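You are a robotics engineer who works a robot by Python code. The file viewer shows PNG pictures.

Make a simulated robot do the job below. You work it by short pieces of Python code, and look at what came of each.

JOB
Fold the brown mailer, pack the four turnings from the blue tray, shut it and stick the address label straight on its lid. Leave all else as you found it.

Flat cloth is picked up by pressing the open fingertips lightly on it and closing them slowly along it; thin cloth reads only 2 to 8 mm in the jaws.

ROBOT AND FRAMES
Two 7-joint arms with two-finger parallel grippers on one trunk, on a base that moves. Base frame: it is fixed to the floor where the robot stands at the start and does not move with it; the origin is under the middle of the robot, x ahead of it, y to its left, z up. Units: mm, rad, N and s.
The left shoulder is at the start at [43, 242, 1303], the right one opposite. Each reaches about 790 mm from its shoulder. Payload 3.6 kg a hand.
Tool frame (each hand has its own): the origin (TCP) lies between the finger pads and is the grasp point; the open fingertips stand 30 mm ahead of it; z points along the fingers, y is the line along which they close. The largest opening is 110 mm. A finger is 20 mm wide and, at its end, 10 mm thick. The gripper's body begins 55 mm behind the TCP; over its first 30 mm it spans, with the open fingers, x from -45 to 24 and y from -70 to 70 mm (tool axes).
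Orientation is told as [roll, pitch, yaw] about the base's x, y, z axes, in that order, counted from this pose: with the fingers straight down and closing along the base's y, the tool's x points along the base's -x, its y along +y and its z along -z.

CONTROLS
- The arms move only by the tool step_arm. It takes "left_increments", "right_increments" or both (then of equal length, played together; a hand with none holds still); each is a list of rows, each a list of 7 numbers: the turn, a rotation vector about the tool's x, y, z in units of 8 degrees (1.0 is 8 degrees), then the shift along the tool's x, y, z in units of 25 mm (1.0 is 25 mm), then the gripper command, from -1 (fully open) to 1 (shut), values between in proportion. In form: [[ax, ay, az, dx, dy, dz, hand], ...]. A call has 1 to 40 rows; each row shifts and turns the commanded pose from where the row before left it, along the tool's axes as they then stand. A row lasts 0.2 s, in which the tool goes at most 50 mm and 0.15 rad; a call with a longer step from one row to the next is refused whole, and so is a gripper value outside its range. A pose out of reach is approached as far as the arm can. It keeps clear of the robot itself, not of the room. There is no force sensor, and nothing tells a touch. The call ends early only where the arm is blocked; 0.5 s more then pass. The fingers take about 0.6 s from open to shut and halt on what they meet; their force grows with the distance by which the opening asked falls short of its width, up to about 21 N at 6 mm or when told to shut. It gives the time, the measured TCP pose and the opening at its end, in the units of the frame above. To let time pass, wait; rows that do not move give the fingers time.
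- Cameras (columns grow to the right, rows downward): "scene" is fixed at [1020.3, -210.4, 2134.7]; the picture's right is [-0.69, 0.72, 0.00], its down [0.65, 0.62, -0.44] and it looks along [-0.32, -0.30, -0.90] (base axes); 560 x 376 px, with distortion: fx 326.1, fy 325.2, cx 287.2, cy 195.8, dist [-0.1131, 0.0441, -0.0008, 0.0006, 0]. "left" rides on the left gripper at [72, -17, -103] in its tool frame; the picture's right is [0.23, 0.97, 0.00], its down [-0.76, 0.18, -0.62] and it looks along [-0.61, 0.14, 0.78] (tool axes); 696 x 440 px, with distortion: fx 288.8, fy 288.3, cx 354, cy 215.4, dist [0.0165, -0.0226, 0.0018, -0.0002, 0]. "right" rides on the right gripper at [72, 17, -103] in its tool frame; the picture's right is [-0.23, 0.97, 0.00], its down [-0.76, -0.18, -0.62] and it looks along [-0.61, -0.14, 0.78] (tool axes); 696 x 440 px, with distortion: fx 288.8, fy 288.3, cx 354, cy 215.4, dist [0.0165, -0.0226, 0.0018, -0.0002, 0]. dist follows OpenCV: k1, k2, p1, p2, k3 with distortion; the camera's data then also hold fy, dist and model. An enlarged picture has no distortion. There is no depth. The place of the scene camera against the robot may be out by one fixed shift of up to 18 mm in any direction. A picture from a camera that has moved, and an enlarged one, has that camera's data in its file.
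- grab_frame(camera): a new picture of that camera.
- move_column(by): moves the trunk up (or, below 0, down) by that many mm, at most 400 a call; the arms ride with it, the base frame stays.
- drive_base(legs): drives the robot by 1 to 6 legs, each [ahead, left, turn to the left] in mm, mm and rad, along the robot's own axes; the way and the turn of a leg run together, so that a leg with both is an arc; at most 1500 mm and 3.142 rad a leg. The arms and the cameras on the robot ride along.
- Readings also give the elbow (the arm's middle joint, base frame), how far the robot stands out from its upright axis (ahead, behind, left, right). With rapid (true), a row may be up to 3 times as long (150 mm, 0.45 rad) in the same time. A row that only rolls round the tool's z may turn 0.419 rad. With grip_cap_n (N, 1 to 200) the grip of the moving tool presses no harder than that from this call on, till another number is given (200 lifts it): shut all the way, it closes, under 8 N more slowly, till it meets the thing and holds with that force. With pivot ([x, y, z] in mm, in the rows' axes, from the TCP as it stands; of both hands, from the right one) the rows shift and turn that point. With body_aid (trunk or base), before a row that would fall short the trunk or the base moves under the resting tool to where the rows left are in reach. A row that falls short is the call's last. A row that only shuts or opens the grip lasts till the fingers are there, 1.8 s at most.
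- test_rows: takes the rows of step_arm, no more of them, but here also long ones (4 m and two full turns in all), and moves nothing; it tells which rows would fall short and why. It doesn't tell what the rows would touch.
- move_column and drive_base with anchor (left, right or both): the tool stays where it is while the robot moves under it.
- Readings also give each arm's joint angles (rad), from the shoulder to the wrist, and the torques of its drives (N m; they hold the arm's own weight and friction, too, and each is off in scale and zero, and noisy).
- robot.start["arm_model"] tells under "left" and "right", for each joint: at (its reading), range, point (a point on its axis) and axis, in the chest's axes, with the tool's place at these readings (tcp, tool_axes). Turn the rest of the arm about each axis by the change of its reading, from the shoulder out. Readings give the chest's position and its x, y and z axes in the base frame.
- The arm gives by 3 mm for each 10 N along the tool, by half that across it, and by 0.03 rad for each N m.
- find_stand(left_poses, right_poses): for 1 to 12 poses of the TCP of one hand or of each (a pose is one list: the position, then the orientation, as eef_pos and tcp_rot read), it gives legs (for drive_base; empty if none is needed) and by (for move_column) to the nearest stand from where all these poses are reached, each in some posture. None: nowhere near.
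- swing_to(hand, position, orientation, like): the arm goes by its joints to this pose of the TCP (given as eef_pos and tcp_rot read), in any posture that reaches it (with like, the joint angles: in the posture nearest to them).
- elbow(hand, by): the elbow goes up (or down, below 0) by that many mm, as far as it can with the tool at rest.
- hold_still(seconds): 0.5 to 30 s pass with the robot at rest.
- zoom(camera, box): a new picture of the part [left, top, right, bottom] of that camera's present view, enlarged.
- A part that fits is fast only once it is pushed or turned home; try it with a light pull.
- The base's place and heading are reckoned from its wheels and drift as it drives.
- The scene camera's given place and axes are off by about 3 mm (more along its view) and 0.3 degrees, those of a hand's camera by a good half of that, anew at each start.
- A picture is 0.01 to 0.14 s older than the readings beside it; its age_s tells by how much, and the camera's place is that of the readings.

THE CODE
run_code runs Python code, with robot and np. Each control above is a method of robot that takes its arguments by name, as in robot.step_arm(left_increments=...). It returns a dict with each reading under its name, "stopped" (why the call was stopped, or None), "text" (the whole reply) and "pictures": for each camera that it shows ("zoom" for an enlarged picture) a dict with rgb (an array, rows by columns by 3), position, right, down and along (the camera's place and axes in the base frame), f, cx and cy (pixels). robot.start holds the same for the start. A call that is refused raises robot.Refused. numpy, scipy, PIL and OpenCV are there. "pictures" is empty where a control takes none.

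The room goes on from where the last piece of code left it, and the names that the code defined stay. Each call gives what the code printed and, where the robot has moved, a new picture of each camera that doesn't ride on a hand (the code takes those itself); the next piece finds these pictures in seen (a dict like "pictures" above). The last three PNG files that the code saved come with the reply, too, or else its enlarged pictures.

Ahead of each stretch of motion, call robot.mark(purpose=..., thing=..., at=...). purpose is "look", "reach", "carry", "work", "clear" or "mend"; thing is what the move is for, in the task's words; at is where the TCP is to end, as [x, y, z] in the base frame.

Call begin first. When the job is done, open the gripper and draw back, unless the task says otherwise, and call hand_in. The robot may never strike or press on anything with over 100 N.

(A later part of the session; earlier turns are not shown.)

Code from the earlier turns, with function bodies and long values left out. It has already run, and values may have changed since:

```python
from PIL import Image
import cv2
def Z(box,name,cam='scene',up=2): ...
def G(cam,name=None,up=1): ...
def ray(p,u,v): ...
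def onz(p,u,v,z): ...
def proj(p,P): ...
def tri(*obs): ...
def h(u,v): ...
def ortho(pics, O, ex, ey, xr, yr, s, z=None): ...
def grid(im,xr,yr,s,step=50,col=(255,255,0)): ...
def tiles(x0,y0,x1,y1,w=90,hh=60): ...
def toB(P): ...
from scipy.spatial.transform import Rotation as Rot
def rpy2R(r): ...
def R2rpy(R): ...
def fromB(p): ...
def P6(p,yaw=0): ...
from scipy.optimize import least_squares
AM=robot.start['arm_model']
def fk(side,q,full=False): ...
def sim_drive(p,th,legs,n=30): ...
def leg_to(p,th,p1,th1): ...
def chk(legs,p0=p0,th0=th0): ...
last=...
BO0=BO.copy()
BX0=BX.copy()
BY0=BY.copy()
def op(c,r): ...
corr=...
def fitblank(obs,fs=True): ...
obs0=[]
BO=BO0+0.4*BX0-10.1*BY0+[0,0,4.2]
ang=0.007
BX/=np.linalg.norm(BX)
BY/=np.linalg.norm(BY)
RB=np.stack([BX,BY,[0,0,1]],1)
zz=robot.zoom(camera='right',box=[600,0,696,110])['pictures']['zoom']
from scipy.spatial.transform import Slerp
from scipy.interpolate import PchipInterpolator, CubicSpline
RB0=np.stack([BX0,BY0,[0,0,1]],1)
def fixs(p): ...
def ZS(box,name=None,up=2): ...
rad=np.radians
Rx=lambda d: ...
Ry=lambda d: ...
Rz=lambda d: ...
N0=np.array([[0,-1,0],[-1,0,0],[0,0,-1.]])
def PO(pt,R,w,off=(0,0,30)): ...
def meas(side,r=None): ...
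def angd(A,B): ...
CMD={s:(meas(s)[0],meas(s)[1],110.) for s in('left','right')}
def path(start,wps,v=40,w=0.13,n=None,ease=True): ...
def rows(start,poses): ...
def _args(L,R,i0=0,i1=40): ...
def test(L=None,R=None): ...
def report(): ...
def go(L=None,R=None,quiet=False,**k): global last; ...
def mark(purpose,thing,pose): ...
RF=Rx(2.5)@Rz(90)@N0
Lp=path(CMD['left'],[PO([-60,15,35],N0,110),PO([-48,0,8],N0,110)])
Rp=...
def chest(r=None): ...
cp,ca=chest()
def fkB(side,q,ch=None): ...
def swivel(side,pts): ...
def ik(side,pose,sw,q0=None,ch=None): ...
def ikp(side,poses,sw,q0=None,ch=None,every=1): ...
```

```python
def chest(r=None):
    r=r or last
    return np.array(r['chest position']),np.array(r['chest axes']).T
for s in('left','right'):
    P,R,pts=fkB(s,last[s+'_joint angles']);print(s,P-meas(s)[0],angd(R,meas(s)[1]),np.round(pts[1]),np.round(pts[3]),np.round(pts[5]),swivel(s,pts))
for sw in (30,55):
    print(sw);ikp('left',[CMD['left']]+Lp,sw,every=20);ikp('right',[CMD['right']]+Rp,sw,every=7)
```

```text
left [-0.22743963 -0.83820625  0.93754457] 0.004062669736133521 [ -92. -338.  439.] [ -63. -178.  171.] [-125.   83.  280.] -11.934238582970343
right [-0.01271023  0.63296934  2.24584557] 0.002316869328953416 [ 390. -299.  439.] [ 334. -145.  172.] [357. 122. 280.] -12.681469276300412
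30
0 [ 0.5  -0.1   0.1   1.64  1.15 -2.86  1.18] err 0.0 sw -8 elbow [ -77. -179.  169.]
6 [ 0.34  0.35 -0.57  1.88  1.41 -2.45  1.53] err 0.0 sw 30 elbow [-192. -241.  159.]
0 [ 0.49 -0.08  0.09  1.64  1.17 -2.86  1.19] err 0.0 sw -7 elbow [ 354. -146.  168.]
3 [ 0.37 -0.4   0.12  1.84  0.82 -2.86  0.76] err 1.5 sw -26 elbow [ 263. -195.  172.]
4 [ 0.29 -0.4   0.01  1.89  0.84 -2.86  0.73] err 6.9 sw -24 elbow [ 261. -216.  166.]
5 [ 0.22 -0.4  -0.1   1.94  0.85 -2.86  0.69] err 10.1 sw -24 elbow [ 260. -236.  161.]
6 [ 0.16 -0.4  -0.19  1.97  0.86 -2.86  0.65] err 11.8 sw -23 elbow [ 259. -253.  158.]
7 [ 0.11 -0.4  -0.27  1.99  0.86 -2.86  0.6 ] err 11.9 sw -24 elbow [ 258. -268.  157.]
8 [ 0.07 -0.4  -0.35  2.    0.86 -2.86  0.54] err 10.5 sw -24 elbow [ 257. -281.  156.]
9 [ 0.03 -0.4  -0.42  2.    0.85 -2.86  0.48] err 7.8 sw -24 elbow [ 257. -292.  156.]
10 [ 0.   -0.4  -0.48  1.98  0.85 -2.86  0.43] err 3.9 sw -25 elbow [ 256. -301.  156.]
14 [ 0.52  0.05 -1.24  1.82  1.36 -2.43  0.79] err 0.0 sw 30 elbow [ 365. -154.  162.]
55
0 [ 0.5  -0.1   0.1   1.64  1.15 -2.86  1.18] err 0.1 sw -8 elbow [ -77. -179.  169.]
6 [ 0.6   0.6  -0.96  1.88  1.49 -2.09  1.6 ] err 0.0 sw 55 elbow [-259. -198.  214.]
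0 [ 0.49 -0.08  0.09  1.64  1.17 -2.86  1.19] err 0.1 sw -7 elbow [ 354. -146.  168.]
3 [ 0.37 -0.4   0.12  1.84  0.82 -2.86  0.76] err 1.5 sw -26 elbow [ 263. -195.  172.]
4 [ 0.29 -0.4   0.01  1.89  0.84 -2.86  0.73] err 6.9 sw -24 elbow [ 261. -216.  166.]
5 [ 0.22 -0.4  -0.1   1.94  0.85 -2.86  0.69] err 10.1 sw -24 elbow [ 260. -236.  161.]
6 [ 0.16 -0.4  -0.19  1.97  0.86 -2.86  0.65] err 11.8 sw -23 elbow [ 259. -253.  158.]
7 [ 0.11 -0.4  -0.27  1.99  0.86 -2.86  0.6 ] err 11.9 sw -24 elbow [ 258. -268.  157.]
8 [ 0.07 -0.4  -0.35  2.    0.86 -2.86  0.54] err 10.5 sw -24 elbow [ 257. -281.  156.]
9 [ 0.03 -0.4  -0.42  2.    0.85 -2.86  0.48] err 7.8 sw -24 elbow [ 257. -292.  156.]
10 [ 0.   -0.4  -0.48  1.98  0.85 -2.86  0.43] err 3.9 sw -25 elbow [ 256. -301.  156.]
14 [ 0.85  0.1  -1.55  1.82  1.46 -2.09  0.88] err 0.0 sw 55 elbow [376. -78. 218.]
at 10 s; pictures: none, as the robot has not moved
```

```python
def simswing(side,q1,n=10):
    q0=np.array(last[side+'_joint angles'])
    for t in np.linspace(0,1,n+1):
        P,R,pts=fkB(side,q0+(q1-q0)*t)
        tips=[P+R@np.array([0,y,30]) for y in(-62,62)]
        print(np.round(t,1),'tips',np.round(tips[0]),np.round(tips[1]),'elbow',np.round(pts[3]))
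LA=PO([-48,0,35],N0,110);RA=PO([88,-152,45],RF,110,(0,55,30))
qL=ik('left',LA,50,[0.6,0.6,-0.96,1.88,1.49,-2.09,1.6]);qR=ik('right',RA,55,[0.85,0.1,-1.55,1.82,1.46,-2.09,0.88])
print(qL,qR);simswing('left',qL[0]);simswing('right',qR[0])
```

```text
(array([ 0.56937345,  0.56590402, -0.85576343,  1.94284239,  1.59007446,
       -2.2743555 ,  1.68999387]), np.float64(1.2442325882113108e-12), np.float64(50.00000000000573), array([-251.91959638, -200.02279303,  207.7662773 ])) (array([ 0.88953552,  0.09472953, -1.50719408,  1.89812237,  1.60610324,
       -2.23072944,  0.9994202 ]), np.float64(2.780320326971439e-12), np.float64(55.00000000000977), array([372.1357043 , -67.75891751, 228.1997526 ]))
0.0 tips [-64.  88.  60.] [-187.   78.   61.] elbow [ -63. -178.  171.]
0.1 tips [-60. 104.  75.] [-184.   94.   77.] elbow [ -82. -176.  171.]
0.2 tips [-53. 115.  87.] [-176.  105.   90.] elbow [-102. -176.  171.]
0.3 tips [-43. 120.  95.] [-166.  111.   98.] elbow [-121. -176.  172.]
0.4 tips [-31. 119.  98.] [-154.  112.  101.] elbow [-140. -177.  175.]
0.5 tips [-18. 112.  97.] [-142.  108.  100.] elbow [-160. -179.  178.]
0.6 tips [ -6. 100.  91.] [-130.   98.   93.] elbow [-179. -181.  182.]
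0.7 tips [ 4. 83. 81.] [-120.   83.   82.] elbow [-197. -185.  187.]
0.8 tips [11. 60. 68.] [-113.   61.   68.] elbow [-216. -189.  193.]
0.9 tips [14. 32. 52.] [-110.   33.   52.] elbow [-234. -194.  200.]
1.0 tips [14. -0. 35.] [-110.    0.   35.] elbow [-252. -200.  208.]
0.0 tips [419. 127.  60.] [295. 117.  60.] elbow [ 334. -145.  172.]
0.1 tips [370. 160.  93.] [249. 133.  92.] elbow [ 336. -134.  178.]
0.2 tips [316. 179. 122.] [201. 134. 119.] elbow [ 338. -124.  184.]
0.3 tips [261. 184. 144.] [154. 122. 137.] elbow [ 341. -115.  190.]
0.4 tips [208. 176. 158.] [113.  98. 147.] elbow [ 343. -107.  196.]
0.5 tips [160. 156. 162.] [ 79.  64. 148.] elbow [346. -99. 202.]
0.6 tips [120. 127. 155.] [ 55.  23. 139.] elbow [350. -92. 207.]
0.7 tips [ 91.  91. 139.] [ 43. -22. 122.] elbow [354. -85. 212.]
0.8 tips [ 75.  50. 115.] [ 44. -69.  99.] elbow [360. -79. 218.]
0.9 tips [74.  8. 84.] [  59. -115.   72.] elbow [365. -73. 223.]
1.0 tips [ 88. -35.  50.] [  88. -159.   45.] elbow [372. -68. 228.]
at 10 s; pictures: none, as the robot has not moved
```

```python
def swing(side,pose,like):
    global last
    last=robot.swing_to(hand=side,position=[float(v) for v in fromB(pose[0])],orientation=[float(v) for v in R2rpy(RB@pose[1])],like=[float(v) for v in like])
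    CMD[side]=(pose[0],pose[1],CMD[side][2]);report()
LA=PO([-52,0,35],N0,110)
mark('reach','front wall of the mailer',RA);swing('right',RA,qR[0])
if not last['stopped']:
    mark('reach','floor of the mailer',LA);swing('left',LA,qL[0])
pl=G('left','z1.png',1.5); pr=G('right','z2.png',1.5)
```

```text
left tcp [-125.7   84.5   89.3] tip [-125.7   84.5   59.3] err [-0.4  0.3 -0.2] rot err [0. 0. 0.] w 110.1 / 110.0 elbow [ -60. -178.  170.]
   q [0.501, -0.15, 0.152, 1.648, 1.054, -2.843, 1.096] tq [13.23, -0.74, -1.65, 5.19, 0.0, -0.01, 0.06]
right tcp [ 88.5 -97.7  76.4] tip [ 88.6 -96.5  46.4] err [ 0.5  0.6 -1. ] rot err [-0.2 -0.1  0. ] w 109.9 / 110.0 elbow [372. -56. 238.]
   q [0.939, 0.096, -1.548, 1.901, 1.616, -2.175, 1.002] tq [9.54, -3.46, 5.8, 3.64, -0.1, 0.09, -0.02]
t 13.1 stopped None chest [ 150.9 -336.4  439.3]
left tcp [-52.3  -0.3  64.8] tip [-52.3  -0.3  34.8] err [-0.3 -0.3 -0.2] rot err [0.1 0.1 0.1] w 110.1 / 110.0 elbow [-260. -198.  217.]
   q [0.602, 0.602, -0.899, 1.948, 1.59, -2.218, 1.682] tq [11.06, 2.84, 4.5, 3.74, 0.09, -0.01, 0.04]
right tcp [ 88.8 -97.3  76.1] tip [ 88.9 -96.   46.1] err [ 0.8  1.1 -1.3] rot err [-0.  -0.1 -0.1] w 109.9 / 110.0 elbow [373. -58. 237.]
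   q [0.935, 0.098, -1.548, 1.901, 1.609, -2.175, 1.002] tq [10.13, -4.35, 5.77, 3.56, 0.03, -0.02, -0.03]
t 15.1 stopped None chest [ 151.  -336.4  439.7]
at 15 s; pictures: scene, z1.png, z2.png
```

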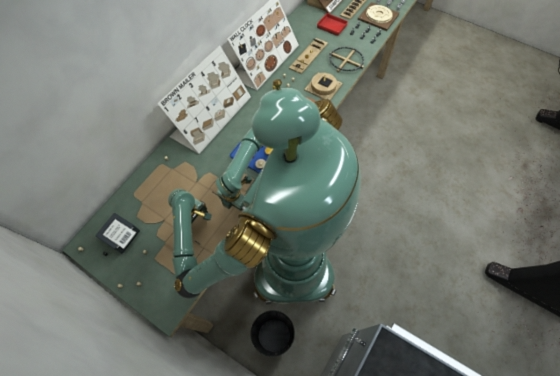

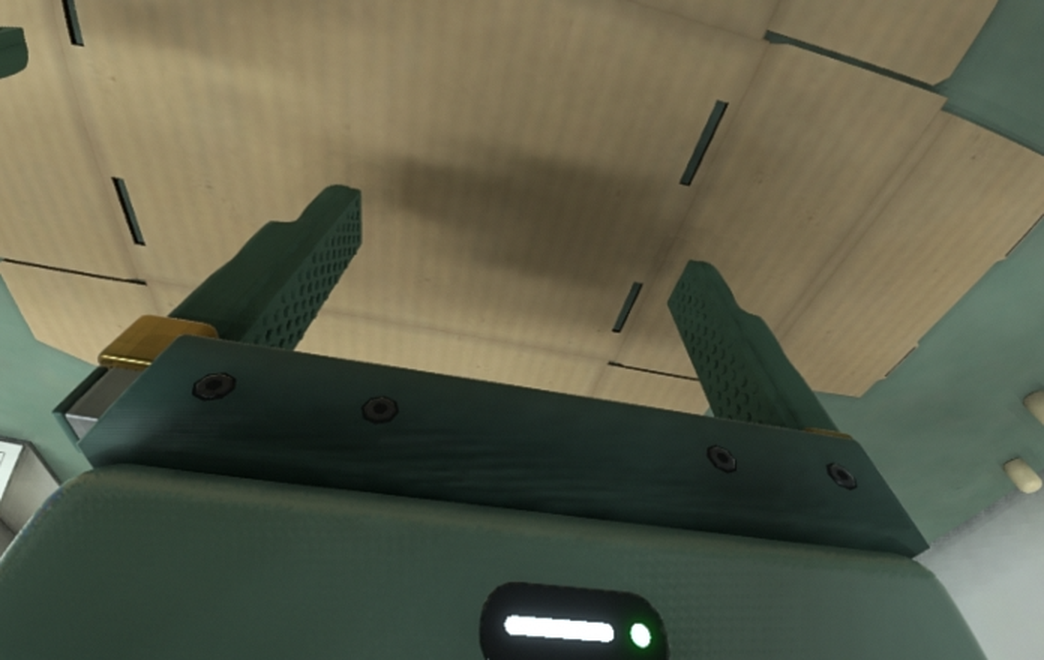

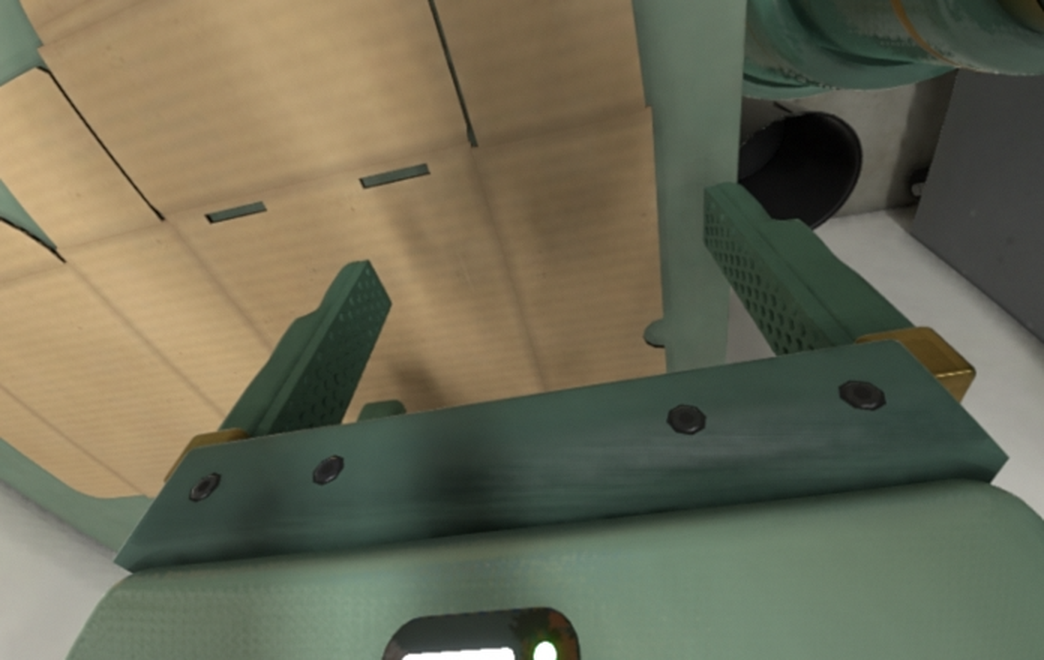

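```python
TH=2.5
def hinge(T,p,ax,deg):
    R=Rot.from_rotvec(np.array(ax,float)*rad(deg)).as_matrix();M=np.eye(4);M[:3,:3]=R;p=np.array([p[0],p[1],-TH/2]);M[:3,3]=p-R@p;return T@M
A0=dict(x=0,y=0,yaw=0,F=0,B=0,FR=0,FL=0,BR=0,BL=0,SR=0,SL=0,TR=0,TL=0,IR=0,IL=0,Lid=0,LR=0,LL=0,Tuck=0)
def panels(A):
    T=np.eye(4);T[:3,:3]=Rz(A['yaw']);T[:3,3]=[A['x'],A['y'],0];out={}
    out['floor']=(T,[(-114.5,-73.8),(114.5,-73.8),(114.5,73.8),(-114.5,73.8)])
    TF=hinge(T,(0,-73.8),(-1,0,0),A['F']);TB=hinge(T,(0,73.8),(1,0,0),A['B'])
    out['F']=(TF,[(-112,-73.8),(112,-73.8),(112,-144.3),(10,-144.3),(7,-137),(0,-134),(-7,-137),(-10,-144.3),(-112,-144.3)])
    out['B']=(TB,[(-112,73.8),(112,73.8),(112,144),(-112,144)])
    TLd=hinge(TB,(0,144),(1,0,0),A['Lid']);out['Lid']=(TLd,[(-104.5,144),(104.5,144),(104.5,288),(-104.5,288)])
    out['Tuck']=(hinge(TLd,(0,288),(1,0,0),A['Tuck']),[(-99,288),(99,288),(99,332),(93,346),(79,352.5),(-79,352.5),(-93,346),(-99,332)])
    for s,n in((1,'R'),(-1,'L')):
        ear=[(112,76.7),(176.5,76.7),(180.7,80.8),(180.7,126.3),(156,139),(112,141.7)]
        out['F'+n]=(hinge(TF,(s*112,0),(0,-s,0),A['F'+n]),[(s*a,-b) for a,b in ear])
        out['B'+n]=(hinge(TB,(s*112,0),(0,-s,0),A['B'+n]),[(s*a,b) for a,b in ear])
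        TS=hinge(T,(s*114.5,0),(0,-s,0),A['S'+n]);out['S'+n]=(TS,[(s*114.5,-74.8),(s*185.8,-74.8),(s*185.8,74.8),(s*114.5,74.8)])
        TT=hinge(TS,(s*185.8,0),(0,-s,0),A['T'+n]);out['T'+n]=(TT,[(s*185.8,-70.7),(s*191.7,-70.7),(s*191.7,70.7),(s*185.8,70.7)])
        TI=hinge(TT,(s*191.7,0),(0,-s,0),A['I'+n]);out['I'+n]=(TI,[(s*a,b) for a,b in[(191.7,-70.7),(260.5,-67.7),(260.5,-53),(263.5,-51),(263.5,-26),(260.5,-24),(260.5,24),(263.5,26),(263.5,51),(260.5,53),(260.5,67.7),(191.7,70.7)]])
        out['L'+n]=(hinge(TLd,(s*104.5,0),(0,-s,0),A['L'+n]),[(s*a,b) for a,b in[(104.5,146),(115,148),(125,153),(140,166),(153,184),(165,207.5),(165,259.5),(104.5,281)]])
        for k in(1,-1): out['slot%d%d'%(s,k)]=(T,[(s*106,k*24),(s*110.6,k*24),(s*110.6,k*54),(s*106,k*54)])
    return out
def pp(A,name,u,v,z=0): return (panels(A)[name][0]@np.array([u,v,z,1.]))[:3]
def drawpoly(im,p,P,col,up,closed=True):
    P=np.array(P,float);Q=[]
    for a,b in zip(P,np.roll(P,-1,0) if closed else P[1:]): Q+=[a+(b-a)*t for t in np.linspace(0,1,12)]
    W=BO+np.array(Q)@RB.T;D=W-np.array(p['position']);dep=D@np.array(p['along'])
    ok=(dep>5)&(np.linalg.norm(D,axis=1)<dep*2.1);uv=(proj(p,W)+.5)*up-.5
    for i in range(len(Q)-1):
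        if ok[i] and ok[i+1] and np.abs(uv[i:i+2]).max()<2e4: cv2.line(im,tuple(np.round(uv[i]*8).astype(int).tolist()),tuple(np.round(uv[i+1]*8).astype(int).tolist()),col,1,cv2.LINE_AA,3)
def overlay(p,A,name,up=2,fingers=True,only=None):
    im=cv2.resize(np.ascontiguousarray(p['rgb']),None,fx=up,fy=up,interpolation=cv2.INTER_CUBIC)
    if A:
      for k,(T,poly) in panels(A).items():
        if only and k not in only: continue
        drawpoly(im,p,[(T@np.array([a,b,0,1.]))[:3] for a,b in poly],(0,255,255),up)
    if fingers:
        for s in('left','right'):
            P,R,w=meas(s)
            for k in(1,-1): drawpoly(im,p,[P+R@np.array([x,k*w/2,z]) for x,z in[(10,-10),(10,30),(-10,30),(-10,-10)]],(255,0,255),up)
    Image.fromarray(im).save(name)
A=dict(A0)
overlay(pl,A,'z1.png');overlay(pr,A,'z2.png')
z=robot.zoom(camera='right',box=[400,60,540,200])['pictures']['zoom'];overlay(z,A,'z3.png')
```

```text
at 15 s; pictures: z1.png, z2.png, z3.png
```

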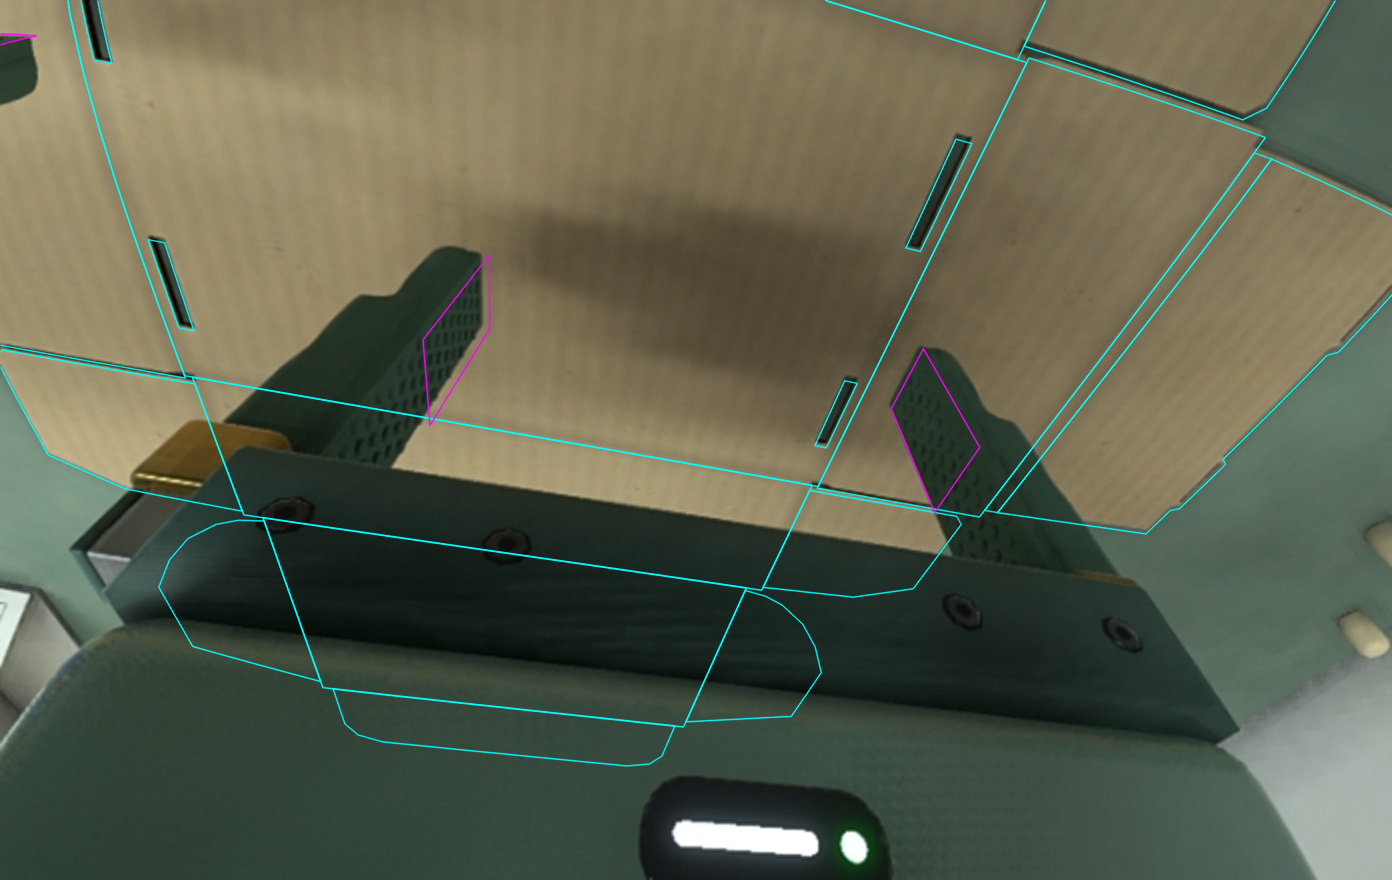

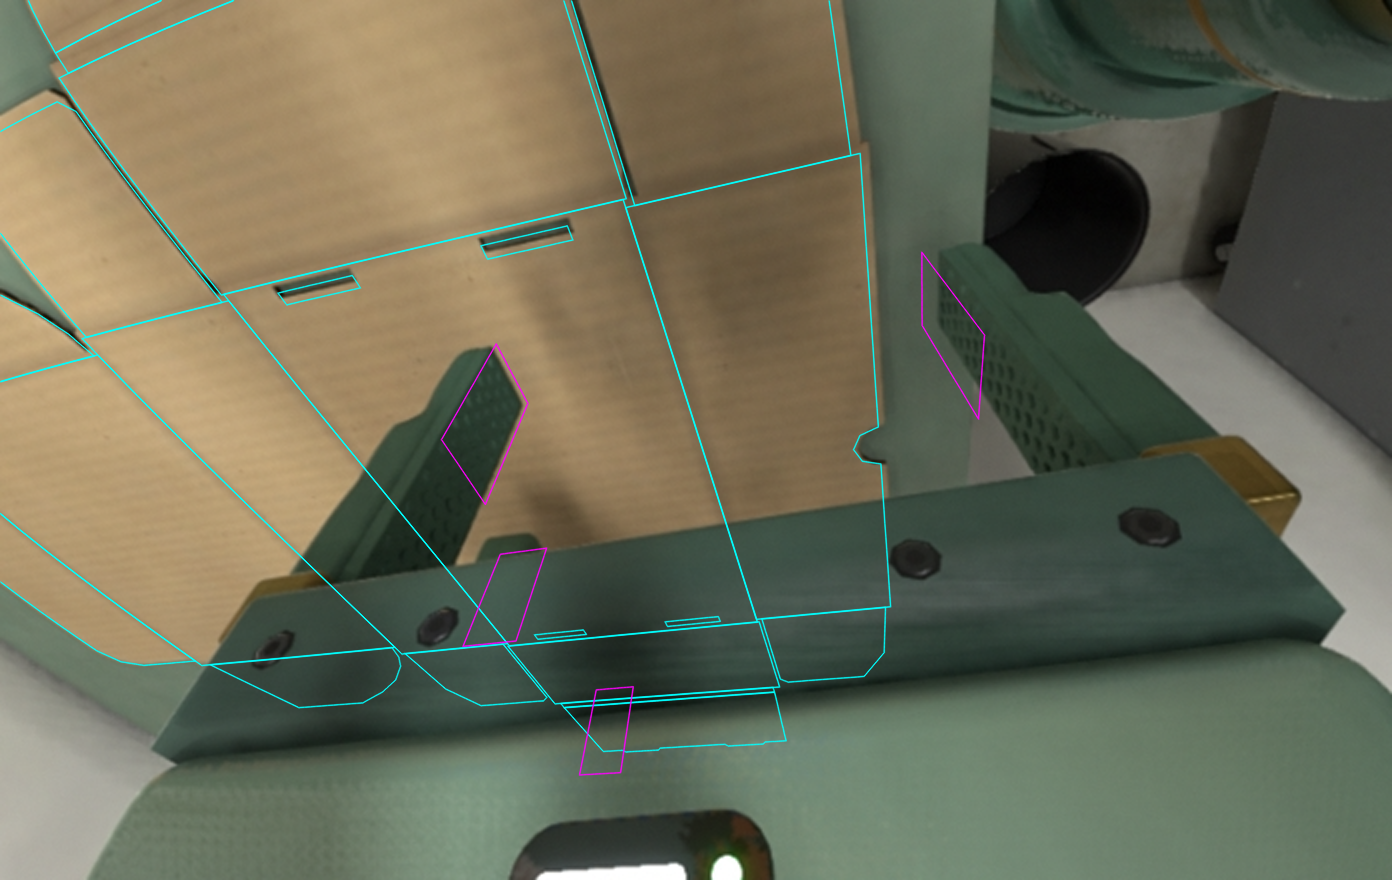

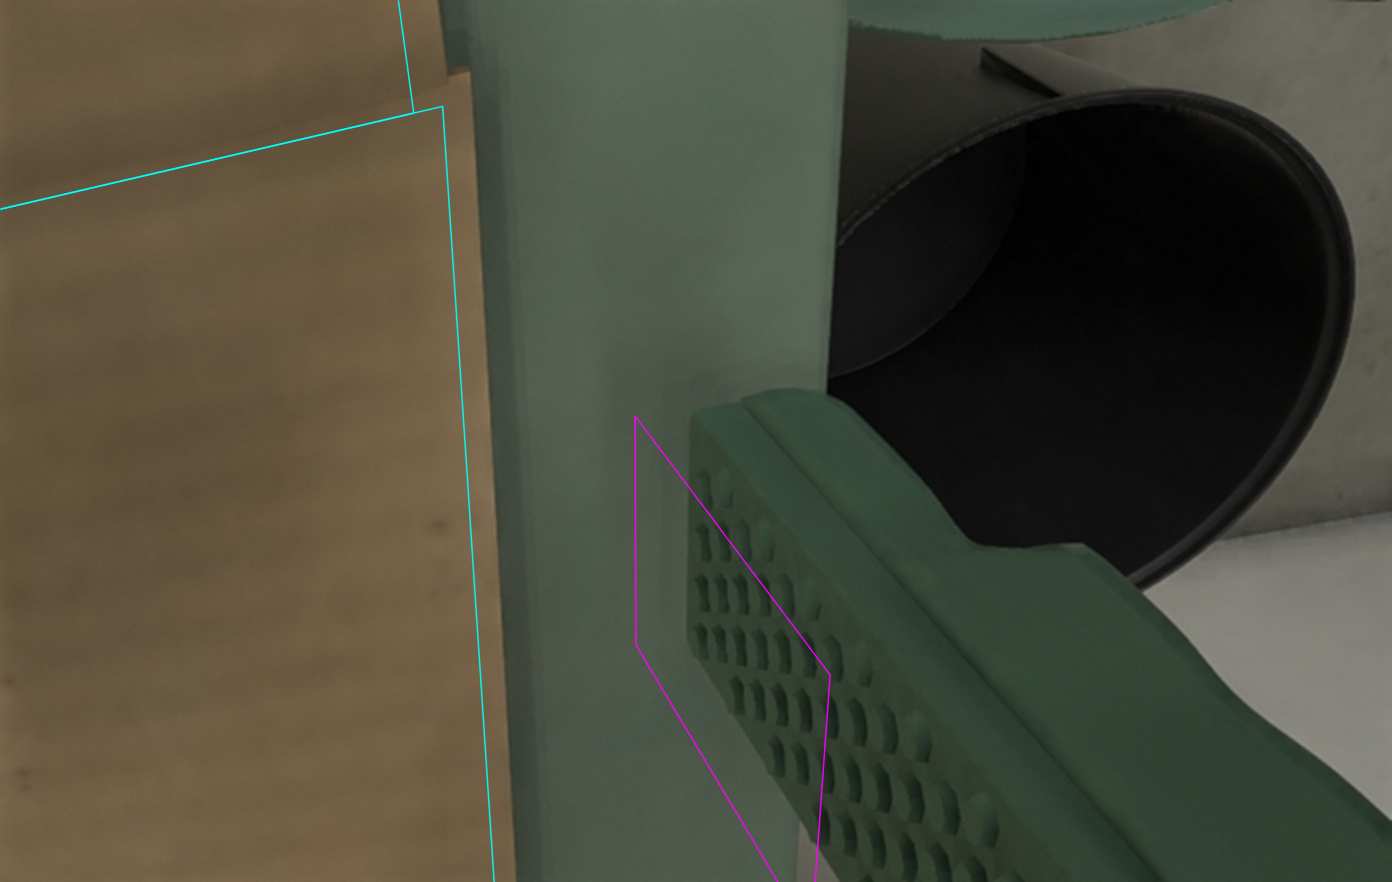

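```python
def ZH(cam,box): return robot.zoom(camera=cam,box=box)['pictures']['zoom']
fz={('right',1):ZH('right',[430,100,540,180]),('right',-1):ZH('right',[195,150,305,230]),('left',1):ZH('left',[410,150,520,230]),('left',-1):ZH('left',[180,100,290,180])}
ims=[fz[k]['rgb'][:430,:690] for k in fz];print([fz[k]['rgb'].shape for k in fz])
im=np.vstack([np.hstack(ims[:2]),np.hstack(ims[2:])])
Image.fromarray((255*(im/255.)**0.7).astype(np.uint8)).save('z1.png')
pl2,pr2=pl,pr
xr=(-200,200);yr=(-160,160);s=3
Image.fromarray(grid(ortho([pr,ZH('right',[100,0,460,230])],BO,BX,BY,xr,yr,s),xr,yr,s)).save('z2.png')
Image.fromarray(grid(ortho([pl],BO,BX,BY,xr,yr,s),xr,yr,s)).save('z3.png')
```

```text
[(441, 696, 3), (441, 696, 3), (441, 696, 3), (441, 696, 3)]
at 15 s; pictures: z1.png, z2.png, z3.png
```

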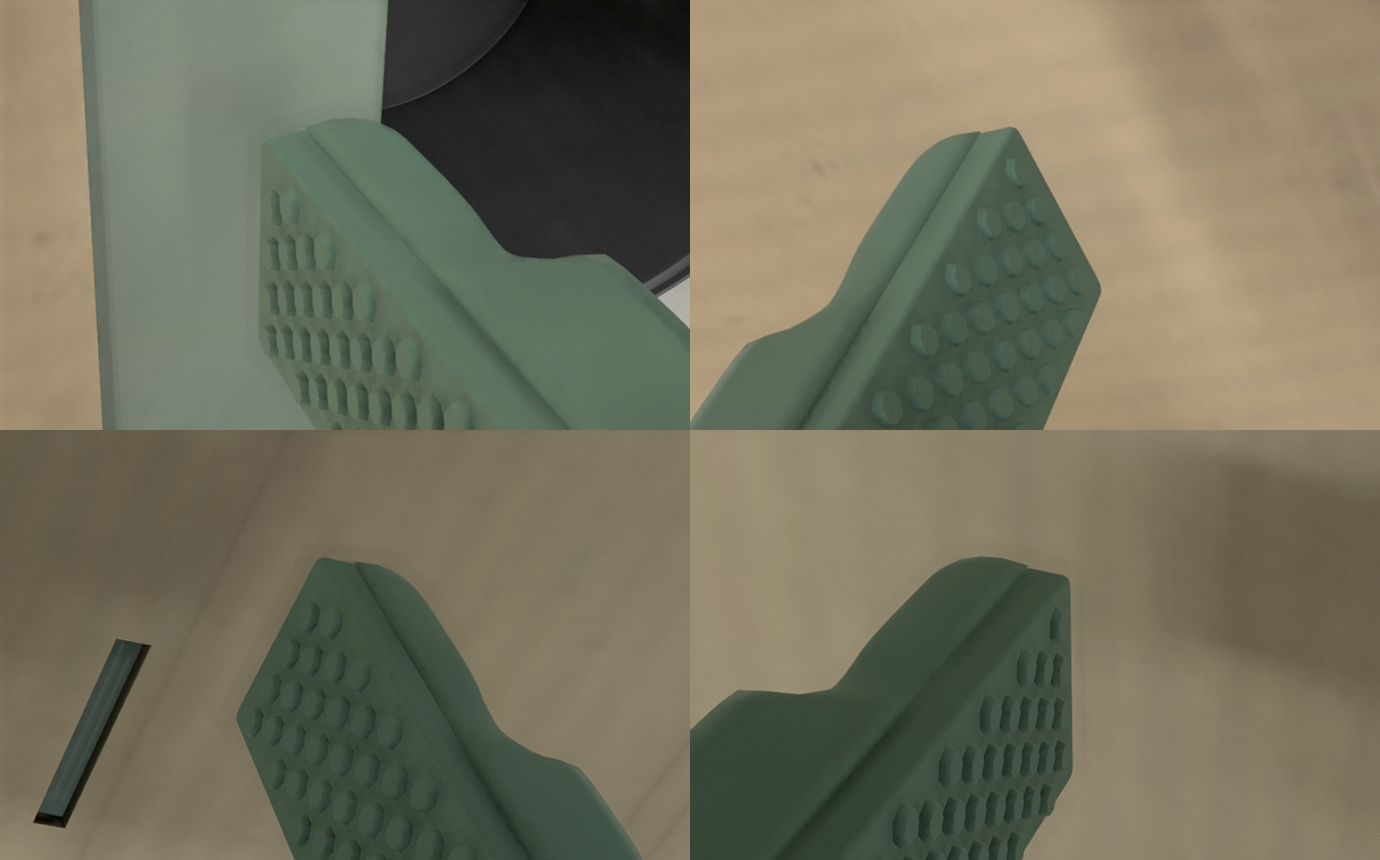

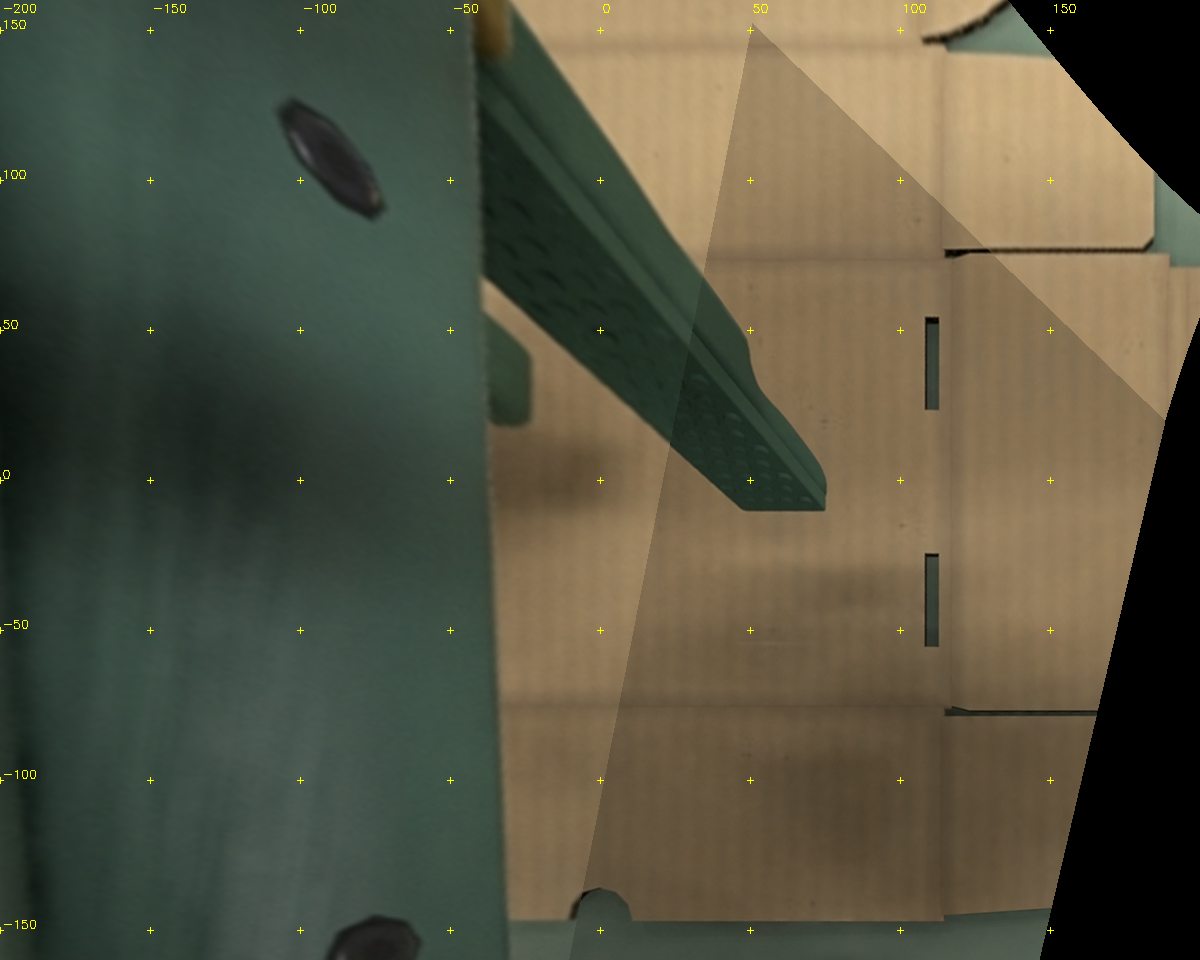

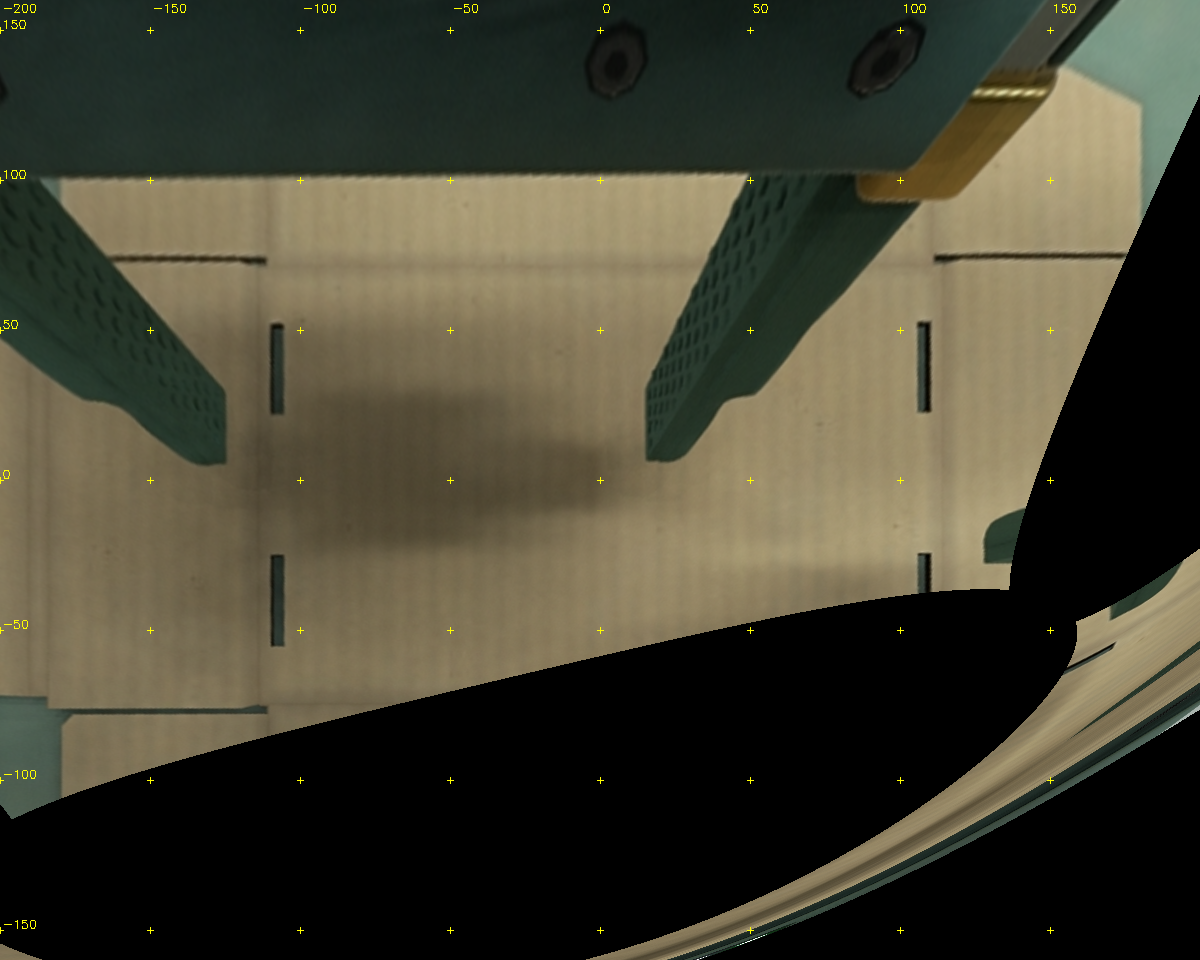

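```python
def camR(p): return np.stack([p['right'],p['down'],p['along']],1)
OB=[]  # cam, nominal pos, nominal R, dir(cam frame), kind, data
def addobs(cam,p,d,kind,data): OB.append((cam,np.array(p['position'],float),camR(p),camR(p).T@d,kind,data))
for (p,a_,b_),(o,d,m) in zip(corr,obs0): addobs('left' if p['position'][0]>800 else 'right',p,d,'b',m*0.996)
def o3(c,r): return np.array([c/3-200,160-r/3,0.])
for cam,p,lst in[('right',pr2,[((932,317.5),(108.3,53.8)),((932,409),(108.3,23.9)),((932,554),(108.3,-23.9)),((932,646),(108.3,-53.8)),((944,921),(112,-144.3)),((1169,255),(185.8,74.8)),((632,920.5),(10,-144.3)),((924,38),(104.5,146))]),
                 ('left',pl2,[((277.5,324),(-108.3,53.8)),((277.5,413.5),(-108.3,23.9)),((277.5,555),(-108.3,-23.9)),((277.5,646),(-108.3,-53.8)),((924,322),(108.3,53.8)),((924,411),(108.3,23.9)),((924,553),(108.3,-23.9)),((48,708),(-185.8,-74.8)),((1141,104),(180.7,126.3))])]:
    for a_,m in lst:
        d=fromB(o3(*a_))-p['position'];addobs(cam,p,d/np.linalg.norm(d),'b',np.array([m[0],m[1],0.]))
for key,pts in[(('right',1),[(261,139),(259,343)]),(('right',-1),[(1016-690,125),(1102-690,289)]),(('left',1),[(320,556-430),(235,718-430)]),(('left',-1),[(1070-690,576-430),(1072-690,775-430)])]:
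    P,R,w=meas(key[0])
    for (u,v),xx in zip(pts,(1,-1)): addobs(key[0],fz[key],ray(fz[key],u,v)[1],'f',(fromB(P),RB@R,w,key[1],xx))
def res(x):
    out=[]
    for cam,o,Rc,dc,kind,data in OB:
        k=0 if cam=='left' else 6
        o2=o+Rc@x[k:k+3];d=Rc@Rot.from_rotvec(x[k+3:k+6]).as_matrix()@dc
        if kind=='b': P=fromB(Rz(x[15])@data*x[16]+x[12:15]);sg=0.35
        else:
            P0,R,w,ky,xx=data;P=P0+R@np.array([xx*(10-x[18]),ky*(w/2+x[17]),30-x[19]]);sg=0.15
        e=(P-o2)-d*(d@(P-o2));out+=list(e/sg)
    for k in(0,6): out+=list(x[k:k+3]/1.8)+list(x[k+3:k+6]/0.0035)
    return np.array(out+[(x[16]-1)/0.004,x[17]/0.7,x[18]/0.5,x[19]/0.4])
x0=np.zeros(20);x0[16]=1
r=least_squares(res,x0);X=r.x;print(np.round(X,4),np.sqrt(np.mean(r.fun**2)));print(np.round(np.sqrt(np.diag(np.linalg.inv(r.jac.T@r.jac))),3))
print(np.round(np.linalg.norm(r.fun[:3*len(OB)].reshape(-1,3),axis=1),1))
```

```text
[ 6.9650e-01  4.7100e-01  8.3800e-01 -7.0000e-04  1.3000e-03  3.4000e-03
 -2.0137e+00 -9.2240e-01  4.9727e+00  2.0000e-04  3.3000e-03 -0.0000e+00
 -4.2830e-01  7.6970e-01 -3.4084e+00 -6.3900e-02  1.0106e+00  3.6040e-01
  2.9130e-01  2.6430e-01] 0.912041743989984
[0.234 0.399 0.57  0.002 0.001 0.001 0.223 0.383 0.547 0.002 0.001 0.001
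 0.175 0.226 0.605 0.035 0.001 0.179 0.067 0.381]
[1.1 1.2 1.8 0.4 1.2 1.9 1.1 0.9 1.4 2.5 0.1 1.  0.8 0.9 2.7 3.9 0.9 0.6
 0.9 0.4 1.8 1.2 0.9 2.3 0.8 1.1 1.  2.2 0.2 0.4 1.1 1.5 0.5 1.5 2.7 1.
 1.8 2.  1.8 1.6 1.3]
at 15 s; pictures: none, as the robot has not moved
```

```python
Lp=path(CMD['left'],[PO([-50,0,4],N0,110)],v=20)+[PO([-50,0,z],N0,110) for z in(1,-2,-4.5,-7)]
Rp=path(CMD['right'],[PO([88,-152,3],RF,110,(0,55,30))],v=14)
test(Lp,Rp)
mark('work','hold the floor of the mailer',Lp[-1]);go(Lp,Rp);print(last['text'])
pl=G('left','z1.png',1.5); pr=G('right','z2.png',1.5)
```

```text
TEST 8 rows: every row is in reach
left tcp [-51.2   0.   29.7] tip [-51.2   0.2  -0.3] err [-1.2  0.   6.7] rot err [0.2 0.1 0.1] w 110.1 / 110.0 elbow [-254. -206.  200.]
   q [0.538, 0.567, -0.894, 1.862, 1.442, -2.107, 1.555] tq [5.35, 2.04, 1.09, 0.82, -0.15, 0.54, 0.04]
right tcp [ 88.2 -98.7  34.7] tip [ 88.2 -97.4   4.7] err [ 0.2 -0.3 -0.7] rot err [ 0. -0. -0.] w 109.9 / 110.0 elbow [376. -78. 220.]
   q [0.846, 0.103, -1.564, 1.81, 1.443, -2.068, 0.869] tq [9.11, -3.73, 5.46, 3.81, -0.02, 0.0, -0.03]
t 16.9 stopped None chest [ 150.6 -338.1  438.8]
time_s: 16.9
left_eef_pos: [926.1, -802.1, 893.9]
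left_tcp_rot: [0.001, -0.004, -1.365]
left_gripper_width: 110.1
left_joint angles: [0.538, 0.567, -0.894, 1.862, 1.442, -2.107, 1.555]
left_joint torques: [5.35, 2.04, 1.09, 0.82, -0.15, 0.54, 0.04]
left_elbow: [1082.9, -559.6, 1064.6]
right_eef_pos: [769.6, -733.6, 898.9]
right_tcp_rot: [-0.044, 0.0, 0.203]
right_gripper_width: 109.9
right_joint angles: [0.846, 0.103, -1.564, 1.81, 1.443, -2.068, 0.869]
right_joint torques: [9.11, -3.73, 5.46, 3.81, -0.02, 0.0, -0.03]
right_elbow: [491.5, -811.8, 1083.9]
left joints allow a turn about the tool's z of: [4.538, -1.92]
right joints allow a turn about the tool's z of: [2.269, -3.84]
trunk travel left (down, up): [-417.0, 346.0]
robot x, y, heading: [653.8, -490.0, -1.289]
stands out: [430.0, 314.0, 465.0, 308.0]
chest position: [660.1, -511.8, 1303.0]
chest axes: [[0.2801, -0.9579, -0.0625], [0.9598, 0.2806, 0.0001], [0.0175, -0.06, 0.998]]
at 17 s; pictures: scene, z1.png, z2.png
```

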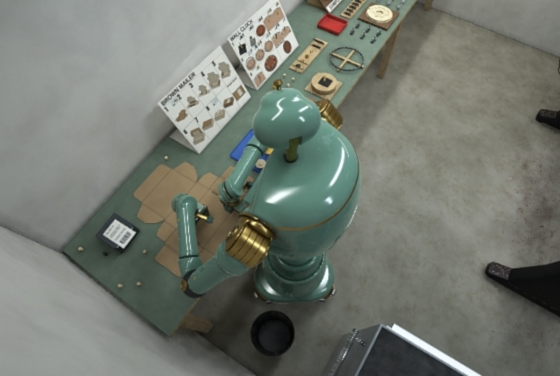

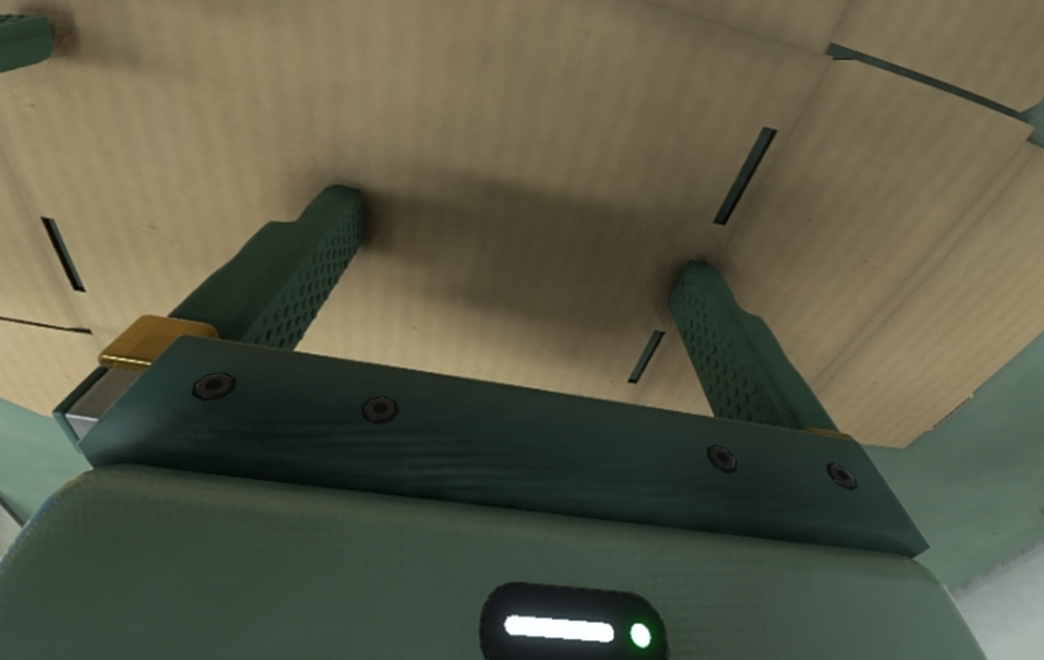

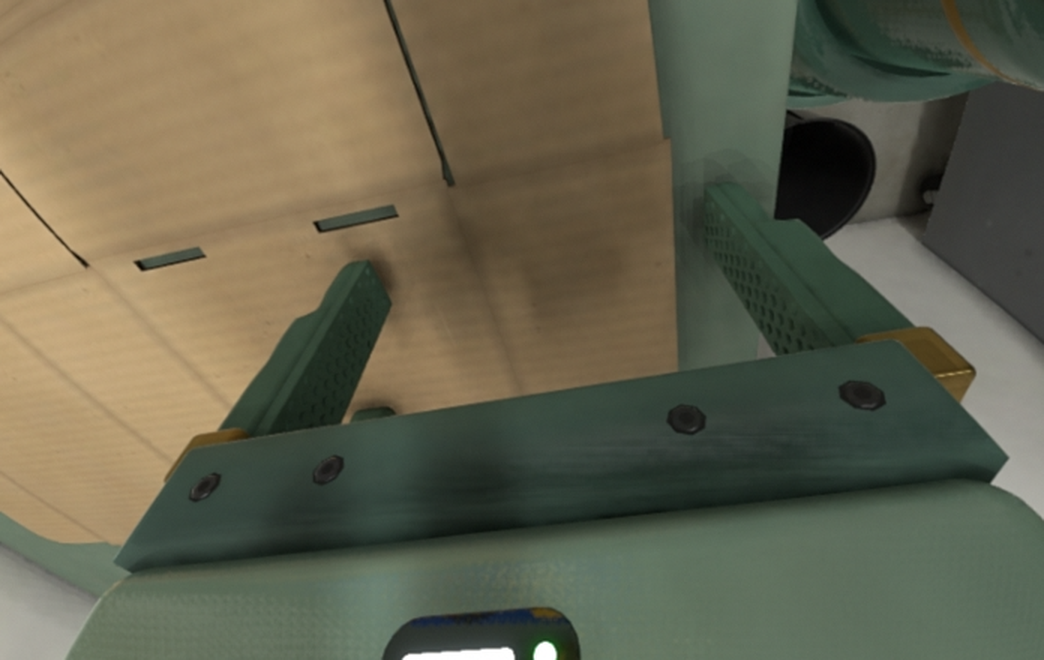

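```python
pl3,pr3=pl,pr
xr=(-200,200);yr=(-160,160);s=3
Image.fromarray(grid(ortho([pr,ZH('right',[80,0,470,240])],BO,BX,BY,xr,yr,s),xr,yr,s)).save('z2.png')
Image.fromarray(grid(ortho([pl],BO,BX,BY,xr,yr,s),xr,yr,s)).save('z3.png')
```

```text
at 17 s; pictures: z2.png, z3.png
```

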